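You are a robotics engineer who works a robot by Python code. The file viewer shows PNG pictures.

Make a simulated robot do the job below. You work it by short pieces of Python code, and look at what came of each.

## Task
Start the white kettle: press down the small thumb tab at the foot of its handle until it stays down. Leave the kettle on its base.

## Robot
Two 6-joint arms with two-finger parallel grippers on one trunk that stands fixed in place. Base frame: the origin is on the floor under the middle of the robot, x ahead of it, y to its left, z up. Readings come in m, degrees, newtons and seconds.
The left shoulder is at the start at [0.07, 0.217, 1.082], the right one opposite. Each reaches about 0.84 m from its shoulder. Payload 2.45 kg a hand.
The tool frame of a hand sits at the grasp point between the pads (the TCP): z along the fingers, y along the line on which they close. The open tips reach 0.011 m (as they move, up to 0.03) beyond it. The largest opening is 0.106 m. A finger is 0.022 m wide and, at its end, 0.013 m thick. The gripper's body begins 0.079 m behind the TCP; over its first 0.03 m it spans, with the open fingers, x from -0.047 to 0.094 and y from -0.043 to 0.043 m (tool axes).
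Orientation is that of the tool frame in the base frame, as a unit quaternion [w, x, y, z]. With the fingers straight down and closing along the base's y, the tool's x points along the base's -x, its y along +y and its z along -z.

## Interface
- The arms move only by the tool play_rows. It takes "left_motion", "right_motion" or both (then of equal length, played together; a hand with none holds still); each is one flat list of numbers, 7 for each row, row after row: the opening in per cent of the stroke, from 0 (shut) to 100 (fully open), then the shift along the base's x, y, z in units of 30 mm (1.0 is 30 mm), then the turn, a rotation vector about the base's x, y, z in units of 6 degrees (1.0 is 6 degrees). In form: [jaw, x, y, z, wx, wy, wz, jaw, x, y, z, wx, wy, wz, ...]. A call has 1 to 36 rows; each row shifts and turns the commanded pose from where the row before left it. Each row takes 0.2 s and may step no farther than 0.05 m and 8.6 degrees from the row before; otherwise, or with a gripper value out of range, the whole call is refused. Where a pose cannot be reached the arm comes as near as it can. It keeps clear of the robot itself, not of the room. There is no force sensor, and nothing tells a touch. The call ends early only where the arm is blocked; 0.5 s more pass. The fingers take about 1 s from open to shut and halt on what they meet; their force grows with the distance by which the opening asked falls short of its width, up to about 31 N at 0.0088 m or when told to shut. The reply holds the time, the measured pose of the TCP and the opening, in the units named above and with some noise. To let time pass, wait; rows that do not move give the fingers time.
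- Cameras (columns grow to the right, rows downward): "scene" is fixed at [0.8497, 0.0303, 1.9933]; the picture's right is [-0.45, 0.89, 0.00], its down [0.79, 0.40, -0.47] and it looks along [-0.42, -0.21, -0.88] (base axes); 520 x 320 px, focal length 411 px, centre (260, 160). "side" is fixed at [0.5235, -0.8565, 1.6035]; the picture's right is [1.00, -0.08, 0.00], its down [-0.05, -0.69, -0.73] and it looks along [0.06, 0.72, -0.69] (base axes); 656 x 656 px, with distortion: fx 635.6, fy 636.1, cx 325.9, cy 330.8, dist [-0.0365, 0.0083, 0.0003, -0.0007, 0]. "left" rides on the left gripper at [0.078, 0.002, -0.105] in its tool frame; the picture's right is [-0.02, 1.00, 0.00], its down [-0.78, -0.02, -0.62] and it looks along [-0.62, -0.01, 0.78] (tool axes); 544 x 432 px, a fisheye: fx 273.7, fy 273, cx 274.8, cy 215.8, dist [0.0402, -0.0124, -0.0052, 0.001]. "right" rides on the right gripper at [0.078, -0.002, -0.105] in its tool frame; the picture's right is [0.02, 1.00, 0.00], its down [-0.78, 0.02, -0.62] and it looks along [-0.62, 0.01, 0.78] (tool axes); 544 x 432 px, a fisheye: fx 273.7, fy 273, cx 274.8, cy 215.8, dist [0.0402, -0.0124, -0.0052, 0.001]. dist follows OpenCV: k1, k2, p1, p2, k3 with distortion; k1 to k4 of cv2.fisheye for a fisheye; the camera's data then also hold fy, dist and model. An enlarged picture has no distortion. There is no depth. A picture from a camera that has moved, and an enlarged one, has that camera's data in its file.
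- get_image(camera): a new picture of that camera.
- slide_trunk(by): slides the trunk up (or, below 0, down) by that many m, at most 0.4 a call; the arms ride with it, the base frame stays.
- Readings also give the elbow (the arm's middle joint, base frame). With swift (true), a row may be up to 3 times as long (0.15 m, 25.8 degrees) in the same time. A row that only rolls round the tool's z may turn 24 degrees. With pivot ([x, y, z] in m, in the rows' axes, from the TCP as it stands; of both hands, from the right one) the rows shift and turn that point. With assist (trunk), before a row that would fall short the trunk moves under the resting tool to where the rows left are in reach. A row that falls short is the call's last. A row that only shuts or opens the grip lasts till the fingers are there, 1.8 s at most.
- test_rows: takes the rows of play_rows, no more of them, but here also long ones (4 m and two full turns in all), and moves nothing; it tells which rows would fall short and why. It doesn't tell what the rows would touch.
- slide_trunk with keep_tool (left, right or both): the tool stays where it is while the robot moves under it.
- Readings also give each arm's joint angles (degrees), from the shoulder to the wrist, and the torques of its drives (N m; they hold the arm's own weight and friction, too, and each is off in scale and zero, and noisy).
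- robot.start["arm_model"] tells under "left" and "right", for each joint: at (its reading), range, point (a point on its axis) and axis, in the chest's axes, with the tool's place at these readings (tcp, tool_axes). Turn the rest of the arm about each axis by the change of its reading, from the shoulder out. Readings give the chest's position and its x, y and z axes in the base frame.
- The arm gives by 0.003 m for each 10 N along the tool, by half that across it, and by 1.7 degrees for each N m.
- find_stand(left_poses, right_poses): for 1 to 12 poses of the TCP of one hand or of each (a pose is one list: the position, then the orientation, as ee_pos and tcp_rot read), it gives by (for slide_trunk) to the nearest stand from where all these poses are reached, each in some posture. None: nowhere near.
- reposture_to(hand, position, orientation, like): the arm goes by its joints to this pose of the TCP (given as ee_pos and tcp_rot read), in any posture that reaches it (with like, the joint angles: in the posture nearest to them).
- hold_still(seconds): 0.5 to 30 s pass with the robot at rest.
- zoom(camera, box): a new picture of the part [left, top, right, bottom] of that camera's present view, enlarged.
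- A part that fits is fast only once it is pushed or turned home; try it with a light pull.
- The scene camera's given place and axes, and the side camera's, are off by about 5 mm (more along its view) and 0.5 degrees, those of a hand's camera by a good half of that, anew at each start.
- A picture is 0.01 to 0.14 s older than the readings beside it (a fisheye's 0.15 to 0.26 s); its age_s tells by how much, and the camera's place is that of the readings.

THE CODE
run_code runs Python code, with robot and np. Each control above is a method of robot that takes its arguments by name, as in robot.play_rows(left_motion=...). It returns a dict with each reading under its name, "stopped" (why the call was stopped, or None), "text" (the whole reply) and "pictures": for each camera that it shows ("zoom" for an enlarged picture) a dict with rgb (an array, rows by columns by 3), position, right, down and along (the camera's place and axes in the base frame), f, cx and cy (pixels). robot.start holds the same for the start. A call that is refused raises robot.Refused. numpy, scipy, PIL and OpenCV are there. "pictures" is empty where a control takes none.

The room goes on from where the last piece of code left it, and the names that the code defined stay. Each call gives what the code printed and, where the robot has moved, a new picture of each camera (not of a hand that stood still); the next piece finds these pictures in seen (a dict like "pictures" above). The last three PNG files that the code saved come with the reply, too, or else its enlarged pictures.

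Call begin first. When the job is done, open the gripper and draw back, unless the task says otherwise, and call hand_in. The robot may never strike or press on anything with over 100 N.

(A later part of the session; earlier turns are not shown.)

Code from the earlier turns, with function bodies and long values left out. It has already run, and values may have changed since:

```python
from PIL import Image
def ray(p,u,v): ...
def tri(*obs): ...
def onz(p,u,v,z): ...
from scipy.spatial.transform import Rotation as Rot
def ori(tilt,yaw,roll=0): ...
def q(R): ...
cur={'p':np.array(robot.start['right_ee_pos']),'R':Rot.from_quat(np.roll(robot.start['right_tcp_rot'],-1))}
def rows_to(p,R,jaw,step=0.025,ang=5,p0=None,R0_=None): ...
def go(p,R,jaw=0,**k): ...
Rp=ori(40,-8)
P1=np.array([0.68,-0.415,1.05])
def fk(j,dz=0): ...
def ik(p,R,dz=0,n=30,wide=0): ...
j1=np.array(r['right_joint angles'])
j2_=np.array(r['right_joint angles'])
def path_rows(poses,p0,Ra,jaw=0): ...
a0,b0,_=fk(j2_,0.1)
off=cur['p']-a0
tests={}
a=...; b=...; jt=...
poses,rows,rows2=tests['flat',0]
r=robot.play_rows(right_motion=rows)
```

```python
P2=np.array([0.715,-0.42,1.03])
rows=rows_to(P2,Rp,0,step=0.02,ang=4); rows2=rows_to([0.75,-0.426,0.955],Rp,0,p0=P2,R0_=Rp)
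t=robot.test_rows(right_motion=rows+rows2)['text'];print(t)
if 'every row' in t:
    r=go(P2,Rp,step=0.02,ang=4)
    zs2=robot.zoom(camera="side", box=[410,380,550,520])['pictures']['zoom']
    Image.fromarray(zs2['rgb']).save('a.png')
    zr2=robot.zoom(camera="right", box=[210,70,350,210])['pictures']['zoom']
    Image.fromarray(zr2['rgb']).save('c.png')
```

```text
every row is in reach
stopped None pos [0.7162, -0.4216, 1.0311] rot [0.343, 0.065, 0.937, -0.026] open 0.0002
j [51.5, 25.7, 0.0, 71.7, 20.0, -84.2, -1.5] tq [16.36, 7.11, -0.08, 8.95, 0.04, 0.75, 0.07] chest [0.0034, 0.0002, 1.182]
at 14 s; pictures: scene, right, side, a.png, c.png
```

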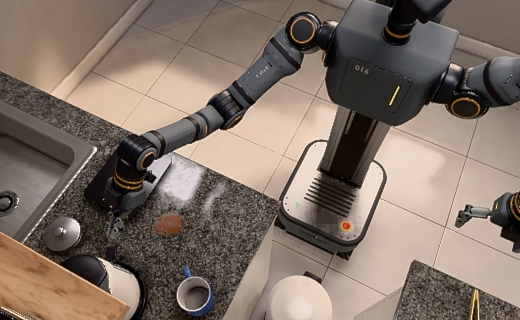

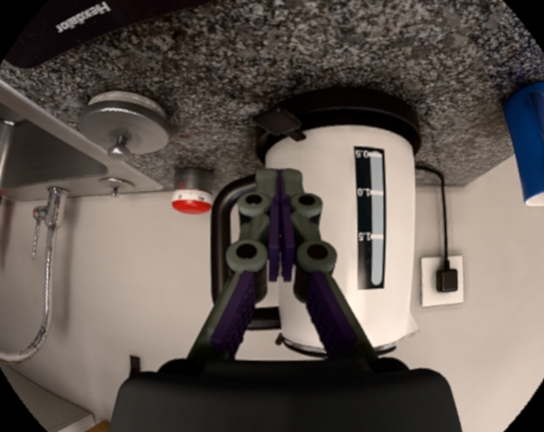

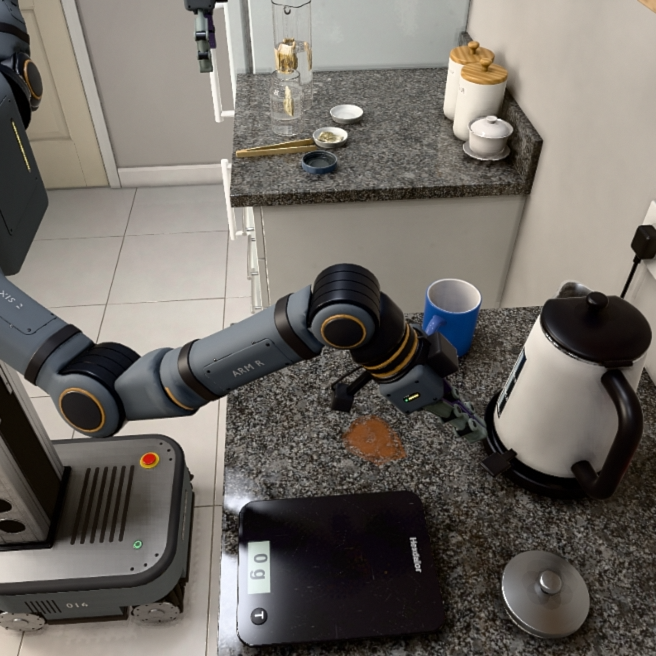

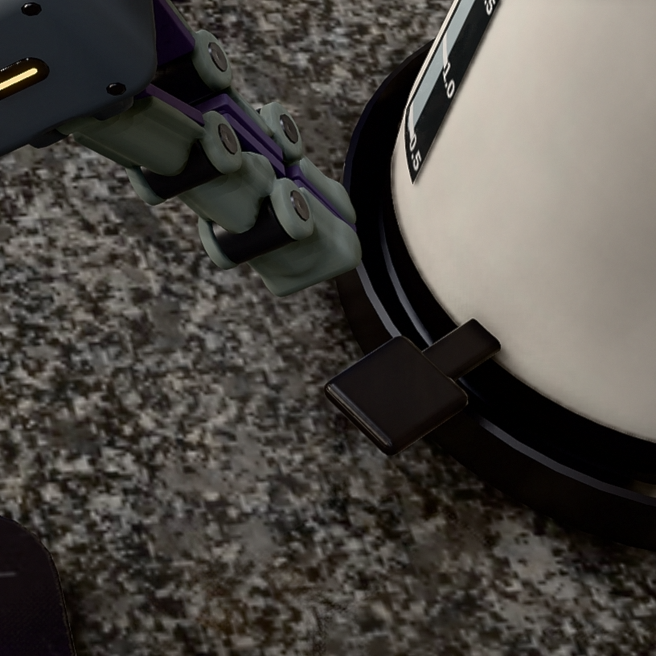

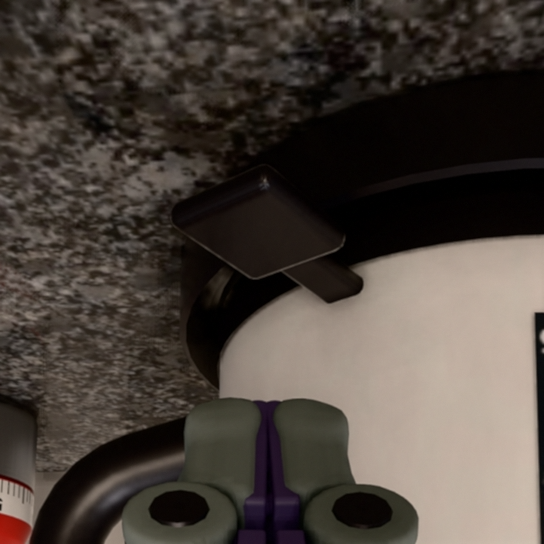

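```python
C=[tri((zs2,326,387),(zr2,266,177)),tri((zs2,390,449),(zr2,175,220)),tri((zs2,401,337),(zr2,343,242)),tri((zs2,466,397),(zr2,256,277))]
for c in C: print(c)
tabc=np.mean([c[0] for c in C],0);print('tab centre',tabc)
# near finger's lower (camera-side) tip corner
X,e=tri((zs2,279,294),(zr2,192,403));print('tip corner',X,e)
Rm=Rot.from_quat(np.roll(r['right_tcp_rot'],-1));pm=np.array(r['right_ee_pos'])
print('in tool',Rm.inv().apply(X-pm))
o,d=ray(zr2,266,401); ot=Rm.inv().apply(o-pm);dt=Rm.inv().apply(d)
print('cam in tool',ot,'tip edge at x=0.011:',ot+dt*(0.011-ot[0])/dt[0])
print('tip edge world',pm+Rm.apply(ot+dt*(0.011-ot[0])/dt[0]))
print('root',tri((zs2,486,333),(zr2,347,294)))
```

```text
(array([ 0.7463, -0.4229,  0.9564]), [0.0002, 0.0002])
(array([ 0.7581, -0.4427,  0.9566]), [0.0006, 0.0006])
(array([ 0.7701, -0.4092,  0.9566]), [0.0001, 0.0001])
(array([ 0.7819, -0.429 ,  0.9569]), [0.0004, 0.0004])
tab centre [ 0.7641 -0.426   0.9566]
tip corner [ 0.7233 -0.4309  1.0095] [0.0, 0.0]
in tool [ 0.0076 -0.0081  0.0218]
cam in tool [ 0.0767 -0.0011 -0.1047] tip edge at x=0.011: [0.011  0.0029 0.0167]
tip edge world [ 0.7189 -0.4191  1.0113]
root (array([ 0.7934, -0.4091,  0.9561]), [0.0003, 0.0003])
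at 14 s; pictures: none, as the robot has not moved
```

```python
def look():
    a=robot.zoom(camera="side", box=[450,410,560,520])['pictures']['zoom']
    Image.fromarray(a['rgb']).save('a.png')
    c=robot.zoom(camera="right", box=[220,110,350,230])['pictures']['zoom']
    Image.fromarray(c['rgb']).save('c.png')
    return a,c
r=go([0.753,-0.427,1.0],Rp,step=0.01)
r=go([0.753,-0.427,0.986],Rp,step=0.005)
za3,zc3=look()
```

```text
stopped None pos [0.7544, -0.4278, 0.9972] rot [0.341, 0.063, 0.937, -0.024] open 0.0002
j [57.3, 22.4, 0.0, 56.0, 16.8, -74.7, -5.5] tq [16.7, 5.18, -0.08, 10.52, -0.01, 0.75, 0.15] chest [0.0039, 0.0002, 1.182]
stopped None pos [0.7528, -0.4274, 0.9862] rot [0.342, 0.064, 0.937, -0.025] open 0.0002
j [55.7, 22.4, 0.0, 56.2, 17.0, -73.3, -5.3] tq [16.75, 6.35, -0.12, 10.57, 0.1, 0.66, 0.13] chest [0.0036, 0.0002, 1.182]
at 16 s; pictures: scene, right, side, a.png, c.png
```

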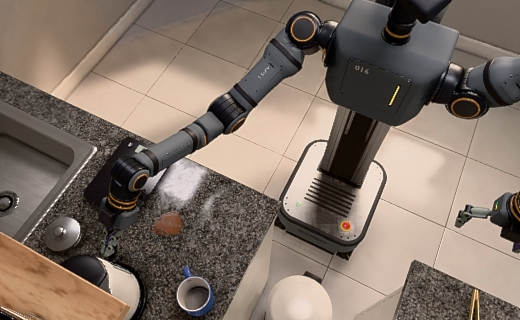

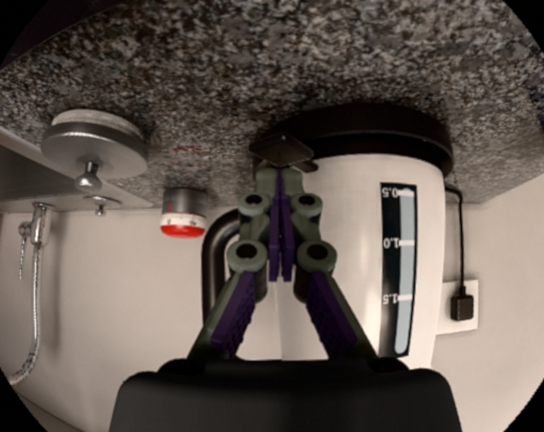

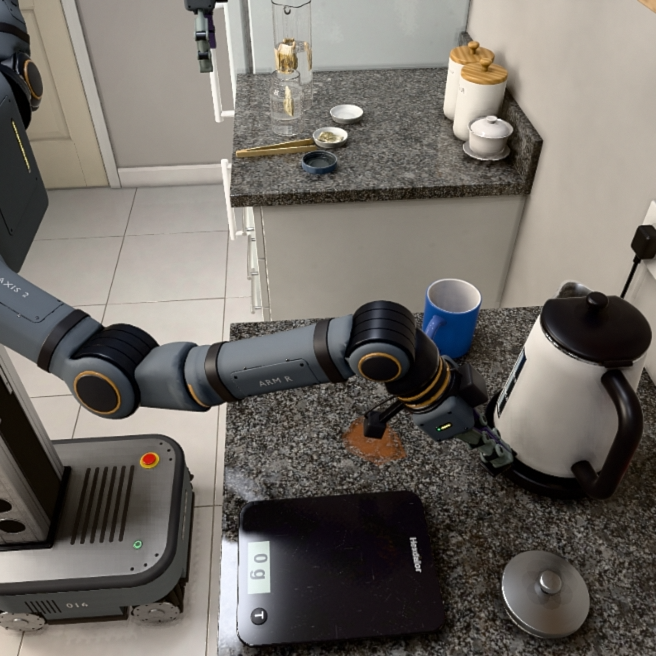

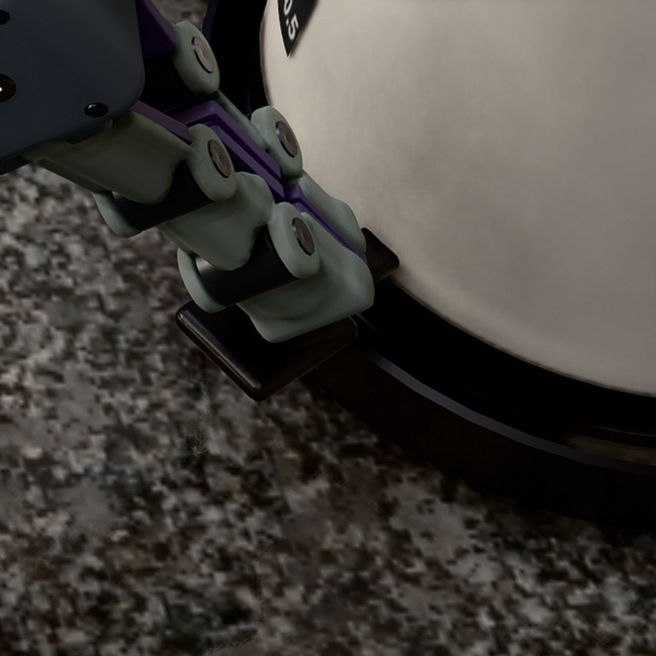

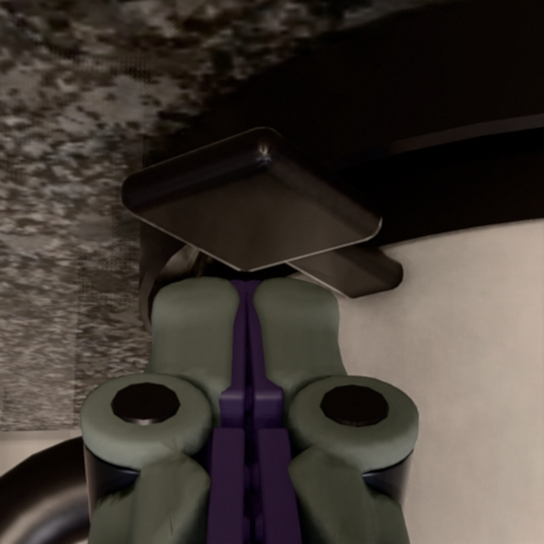

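```python
for zz in (0.979,0.975,0.971):
    r=go([0.753,-0.427,zz],Rp,step=0.002)
za4,zc4=look()
```

```text
stopped None pos [0.7531, -0.4269, 0.9784] rot [0.342, 0.064, 0.937, -0.025] open 0.0002
j [55.3, 22.3, 0.0, 55.9, 17.1, -72.6, -5.3] tq [16.41, 5.32, -0.11, 9.6, 0.1, 0.72, 0.06] chest [0.0035, 0.0002, 1.182]
stopped None pos [0.7546, -0.4282, 0.9748] rot [0.342, 0.064, 0.937, -0.025] open 0.0002
j [54.9, 22.2, 0.0, 55.6, 17.1, -71.9, -5.4] tq [16.56, 5.94, -0.12, 10.48, 0.01, 0.64, 0.14] chest [0.0036, 0.0002, 1.182]
stopped None pos [0.7534, -0.4272, 0.9702] rot [0.342, 0.064, 0.937, -0.025] open 0.0002
j [54.6, 22.3, 0.0, 55.6, 17.2, -71.6, -5.4] tq [16.85, 6.01, -0.09, 10.08, 0.06, 0.75, 0.09] chest [0.0036, 0.0002, 1.182]
at 19 s; pictures: scene, right, side, a.png, c.png
```

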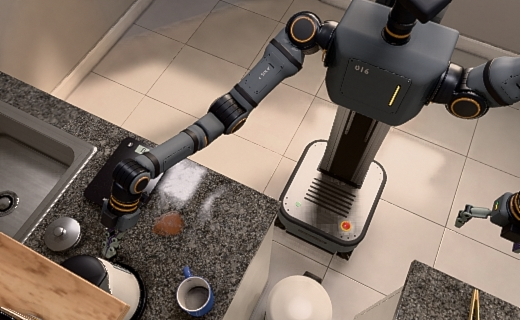

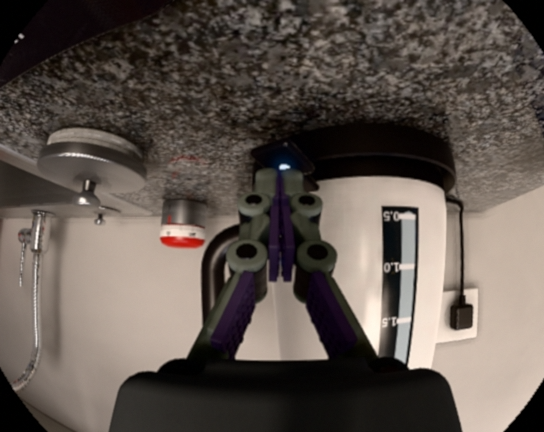

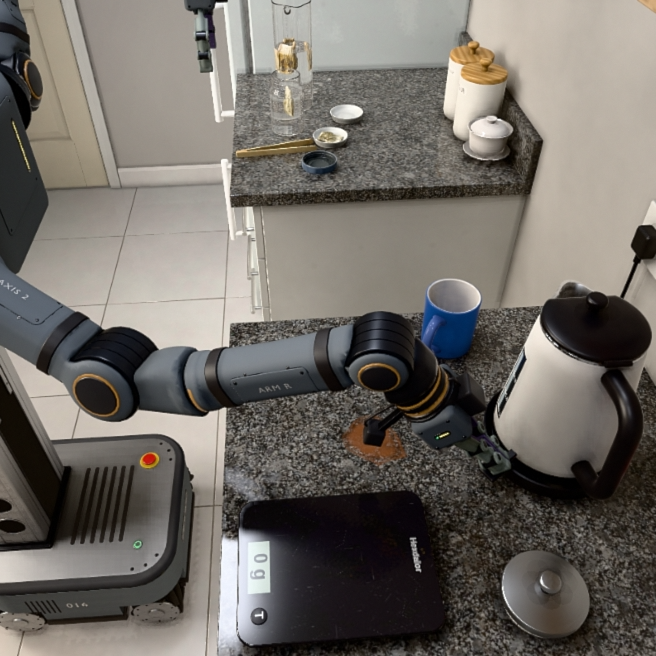

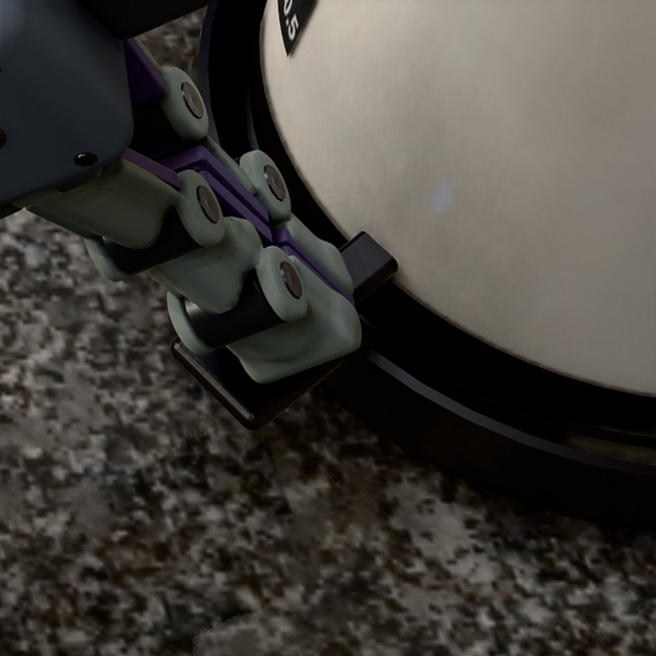

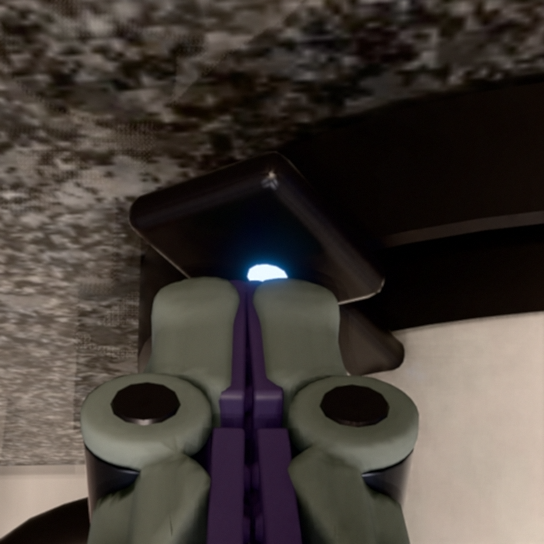

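```python
r=go([0.751,-0.427,0.995],Rp,step=0.005)
r=go(P2,Rp,step=0.015)
robot.hold_still(seconds=2)
zs5=robot.zoom(camera="side", box=[410,380,550,520])['pictures']['zoom']
Image.fromarray(zs5['rgb']).save('a.png')
zr5=robot.zoom(camera="right", box=[210,70,350,210])['pictures']['zoom']
Image.fromarray(zr5['rgb']).save('c.png')
```

```text
stopped None pos [0.7513, -0.4273, 0.9939] rot [0.342, 0.064, 0.937, -0.025] open 0.0002
j [55.9, 22.6, 0.0, 57.5, 17.0, -74.8, -5.0] tq [17.41, 6.0, -0.13, 9.9, 0.0, 0.63, 0.1] chest [0.0035, 0.0003, 1.182]
stopped None pos [0.7153, -0.4191, 1.028] rot [0.34, 0.066, 0.938, -0.023] open 0.0002
j [51.4, 25.6, 0.0, 71.9, 20.1, -84.6, -1.1] tq [16.35, 6.49, -0.15, 9.42, 0.04, 0.63, 0.11] chest [0.0034, 0.0002, 1.182]
at 24 s; pictures: scene, right, side, a.png, c.png
```

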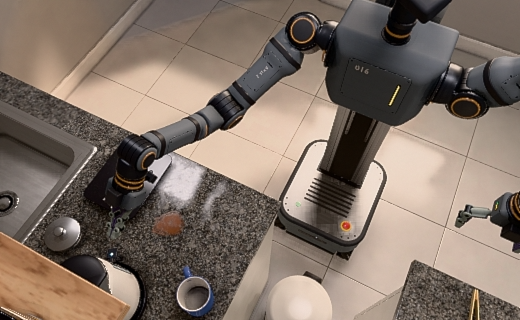

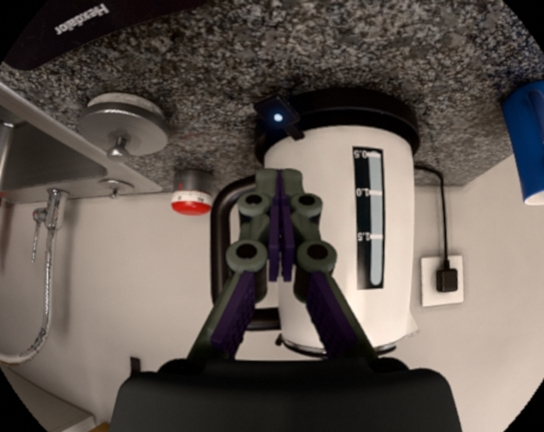

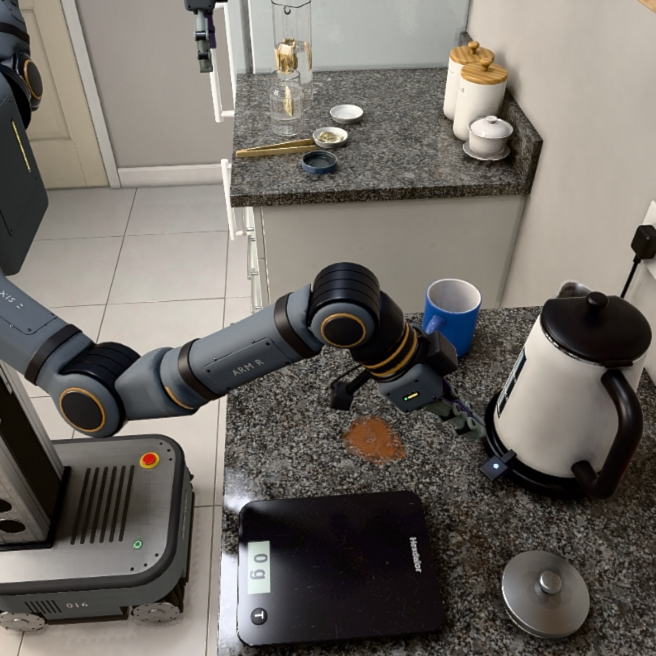

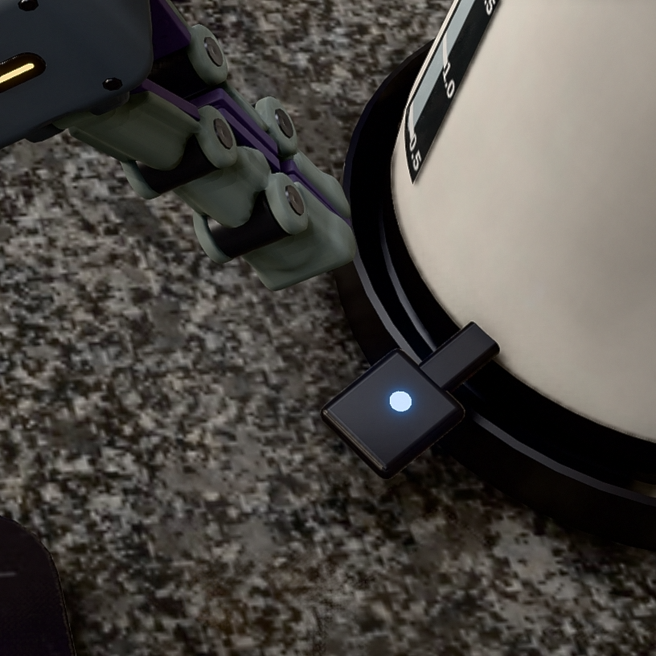

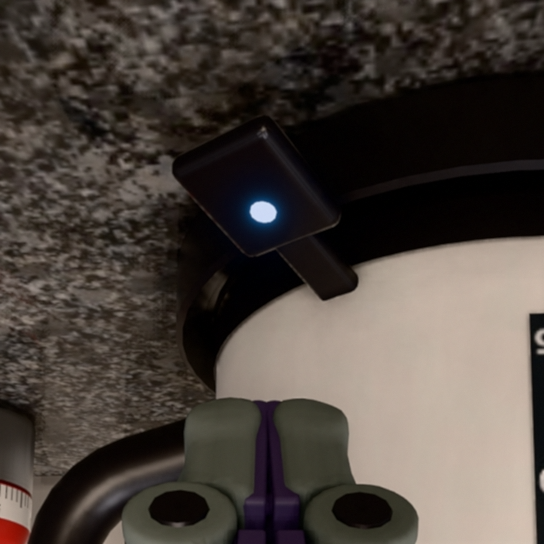

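```python
P3=np.array([0.59,-0.40,1.12]);R3=ori(48,-8)
t=robot.test_rows(right_motion=rows_to(P3,R3,0,step=0.02))['text'];print(t)
if 'every row' in t:
    r=go(P3,R3,step=0.02)
    r=robot.play_rows(right_motion=[100,0,0,0,0,0,0]);print(r['right_opening'])
    robot.hold_still(seconds=3)
    a=robot.zoom(camera="side", box=[450,270,656,520])['pictures']['zoom']
    Image.fromarray(a['rgb']).save('a.png')
```

```text
every row is in reach
stopped None pos [0.59, -0.4008, 1.1199] rot [0.406, 0.064, 0.911, -0.029] open 0.0002
j [34.8, 50.1, 0.0, 111.0, 42.5, -92.4, 21.2] tq [11.4, 10.04, -0.16, 4.12, -0.24, 0.71, 0.07] chest [0.0022, 0.0002, 1.1818]
0.1047
at 31 s; pictures: scene, right, side, a.png
```

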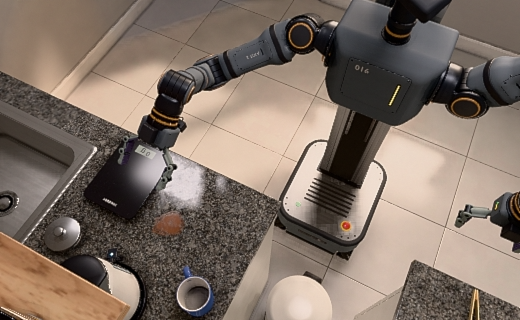

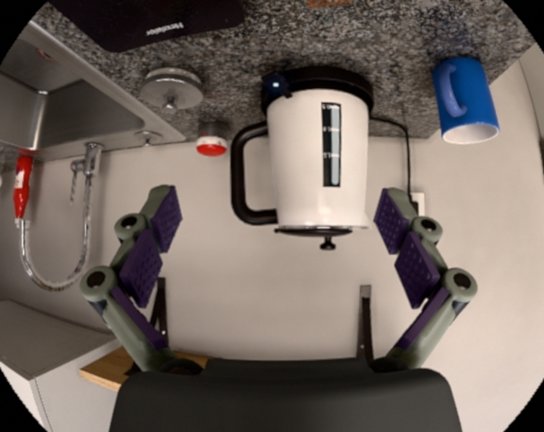

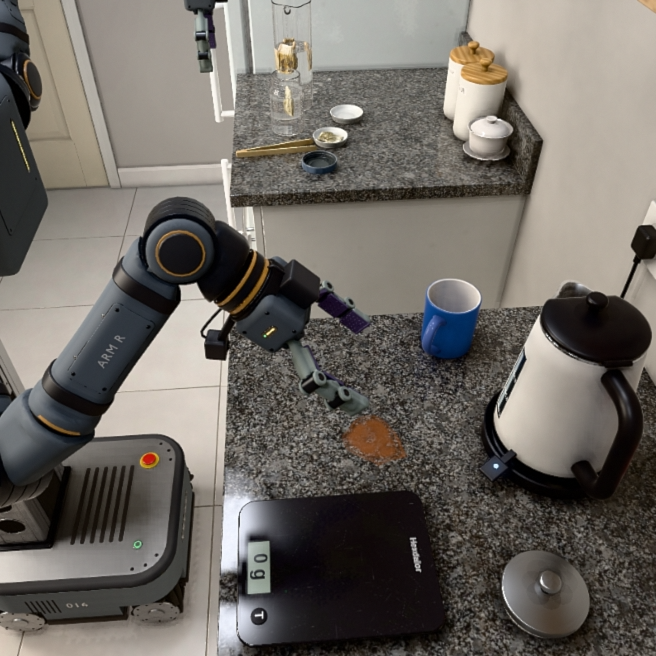

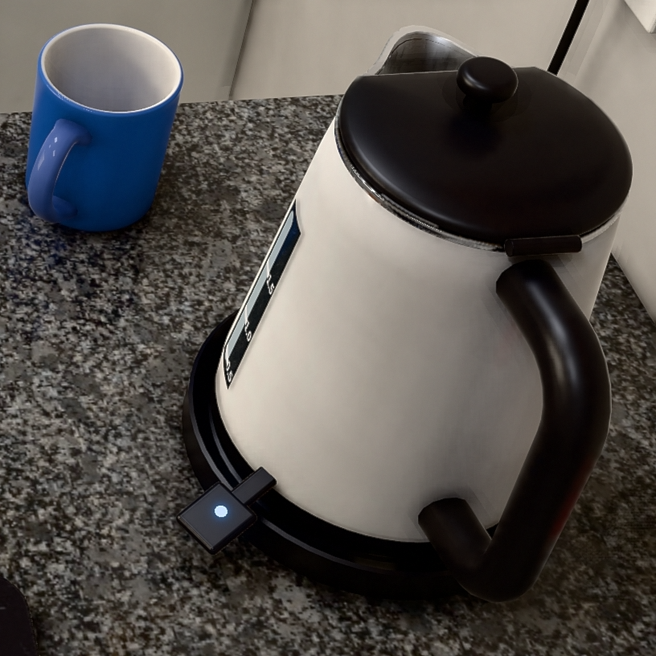

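Request:
hand_in()

```text
Handed in.
```

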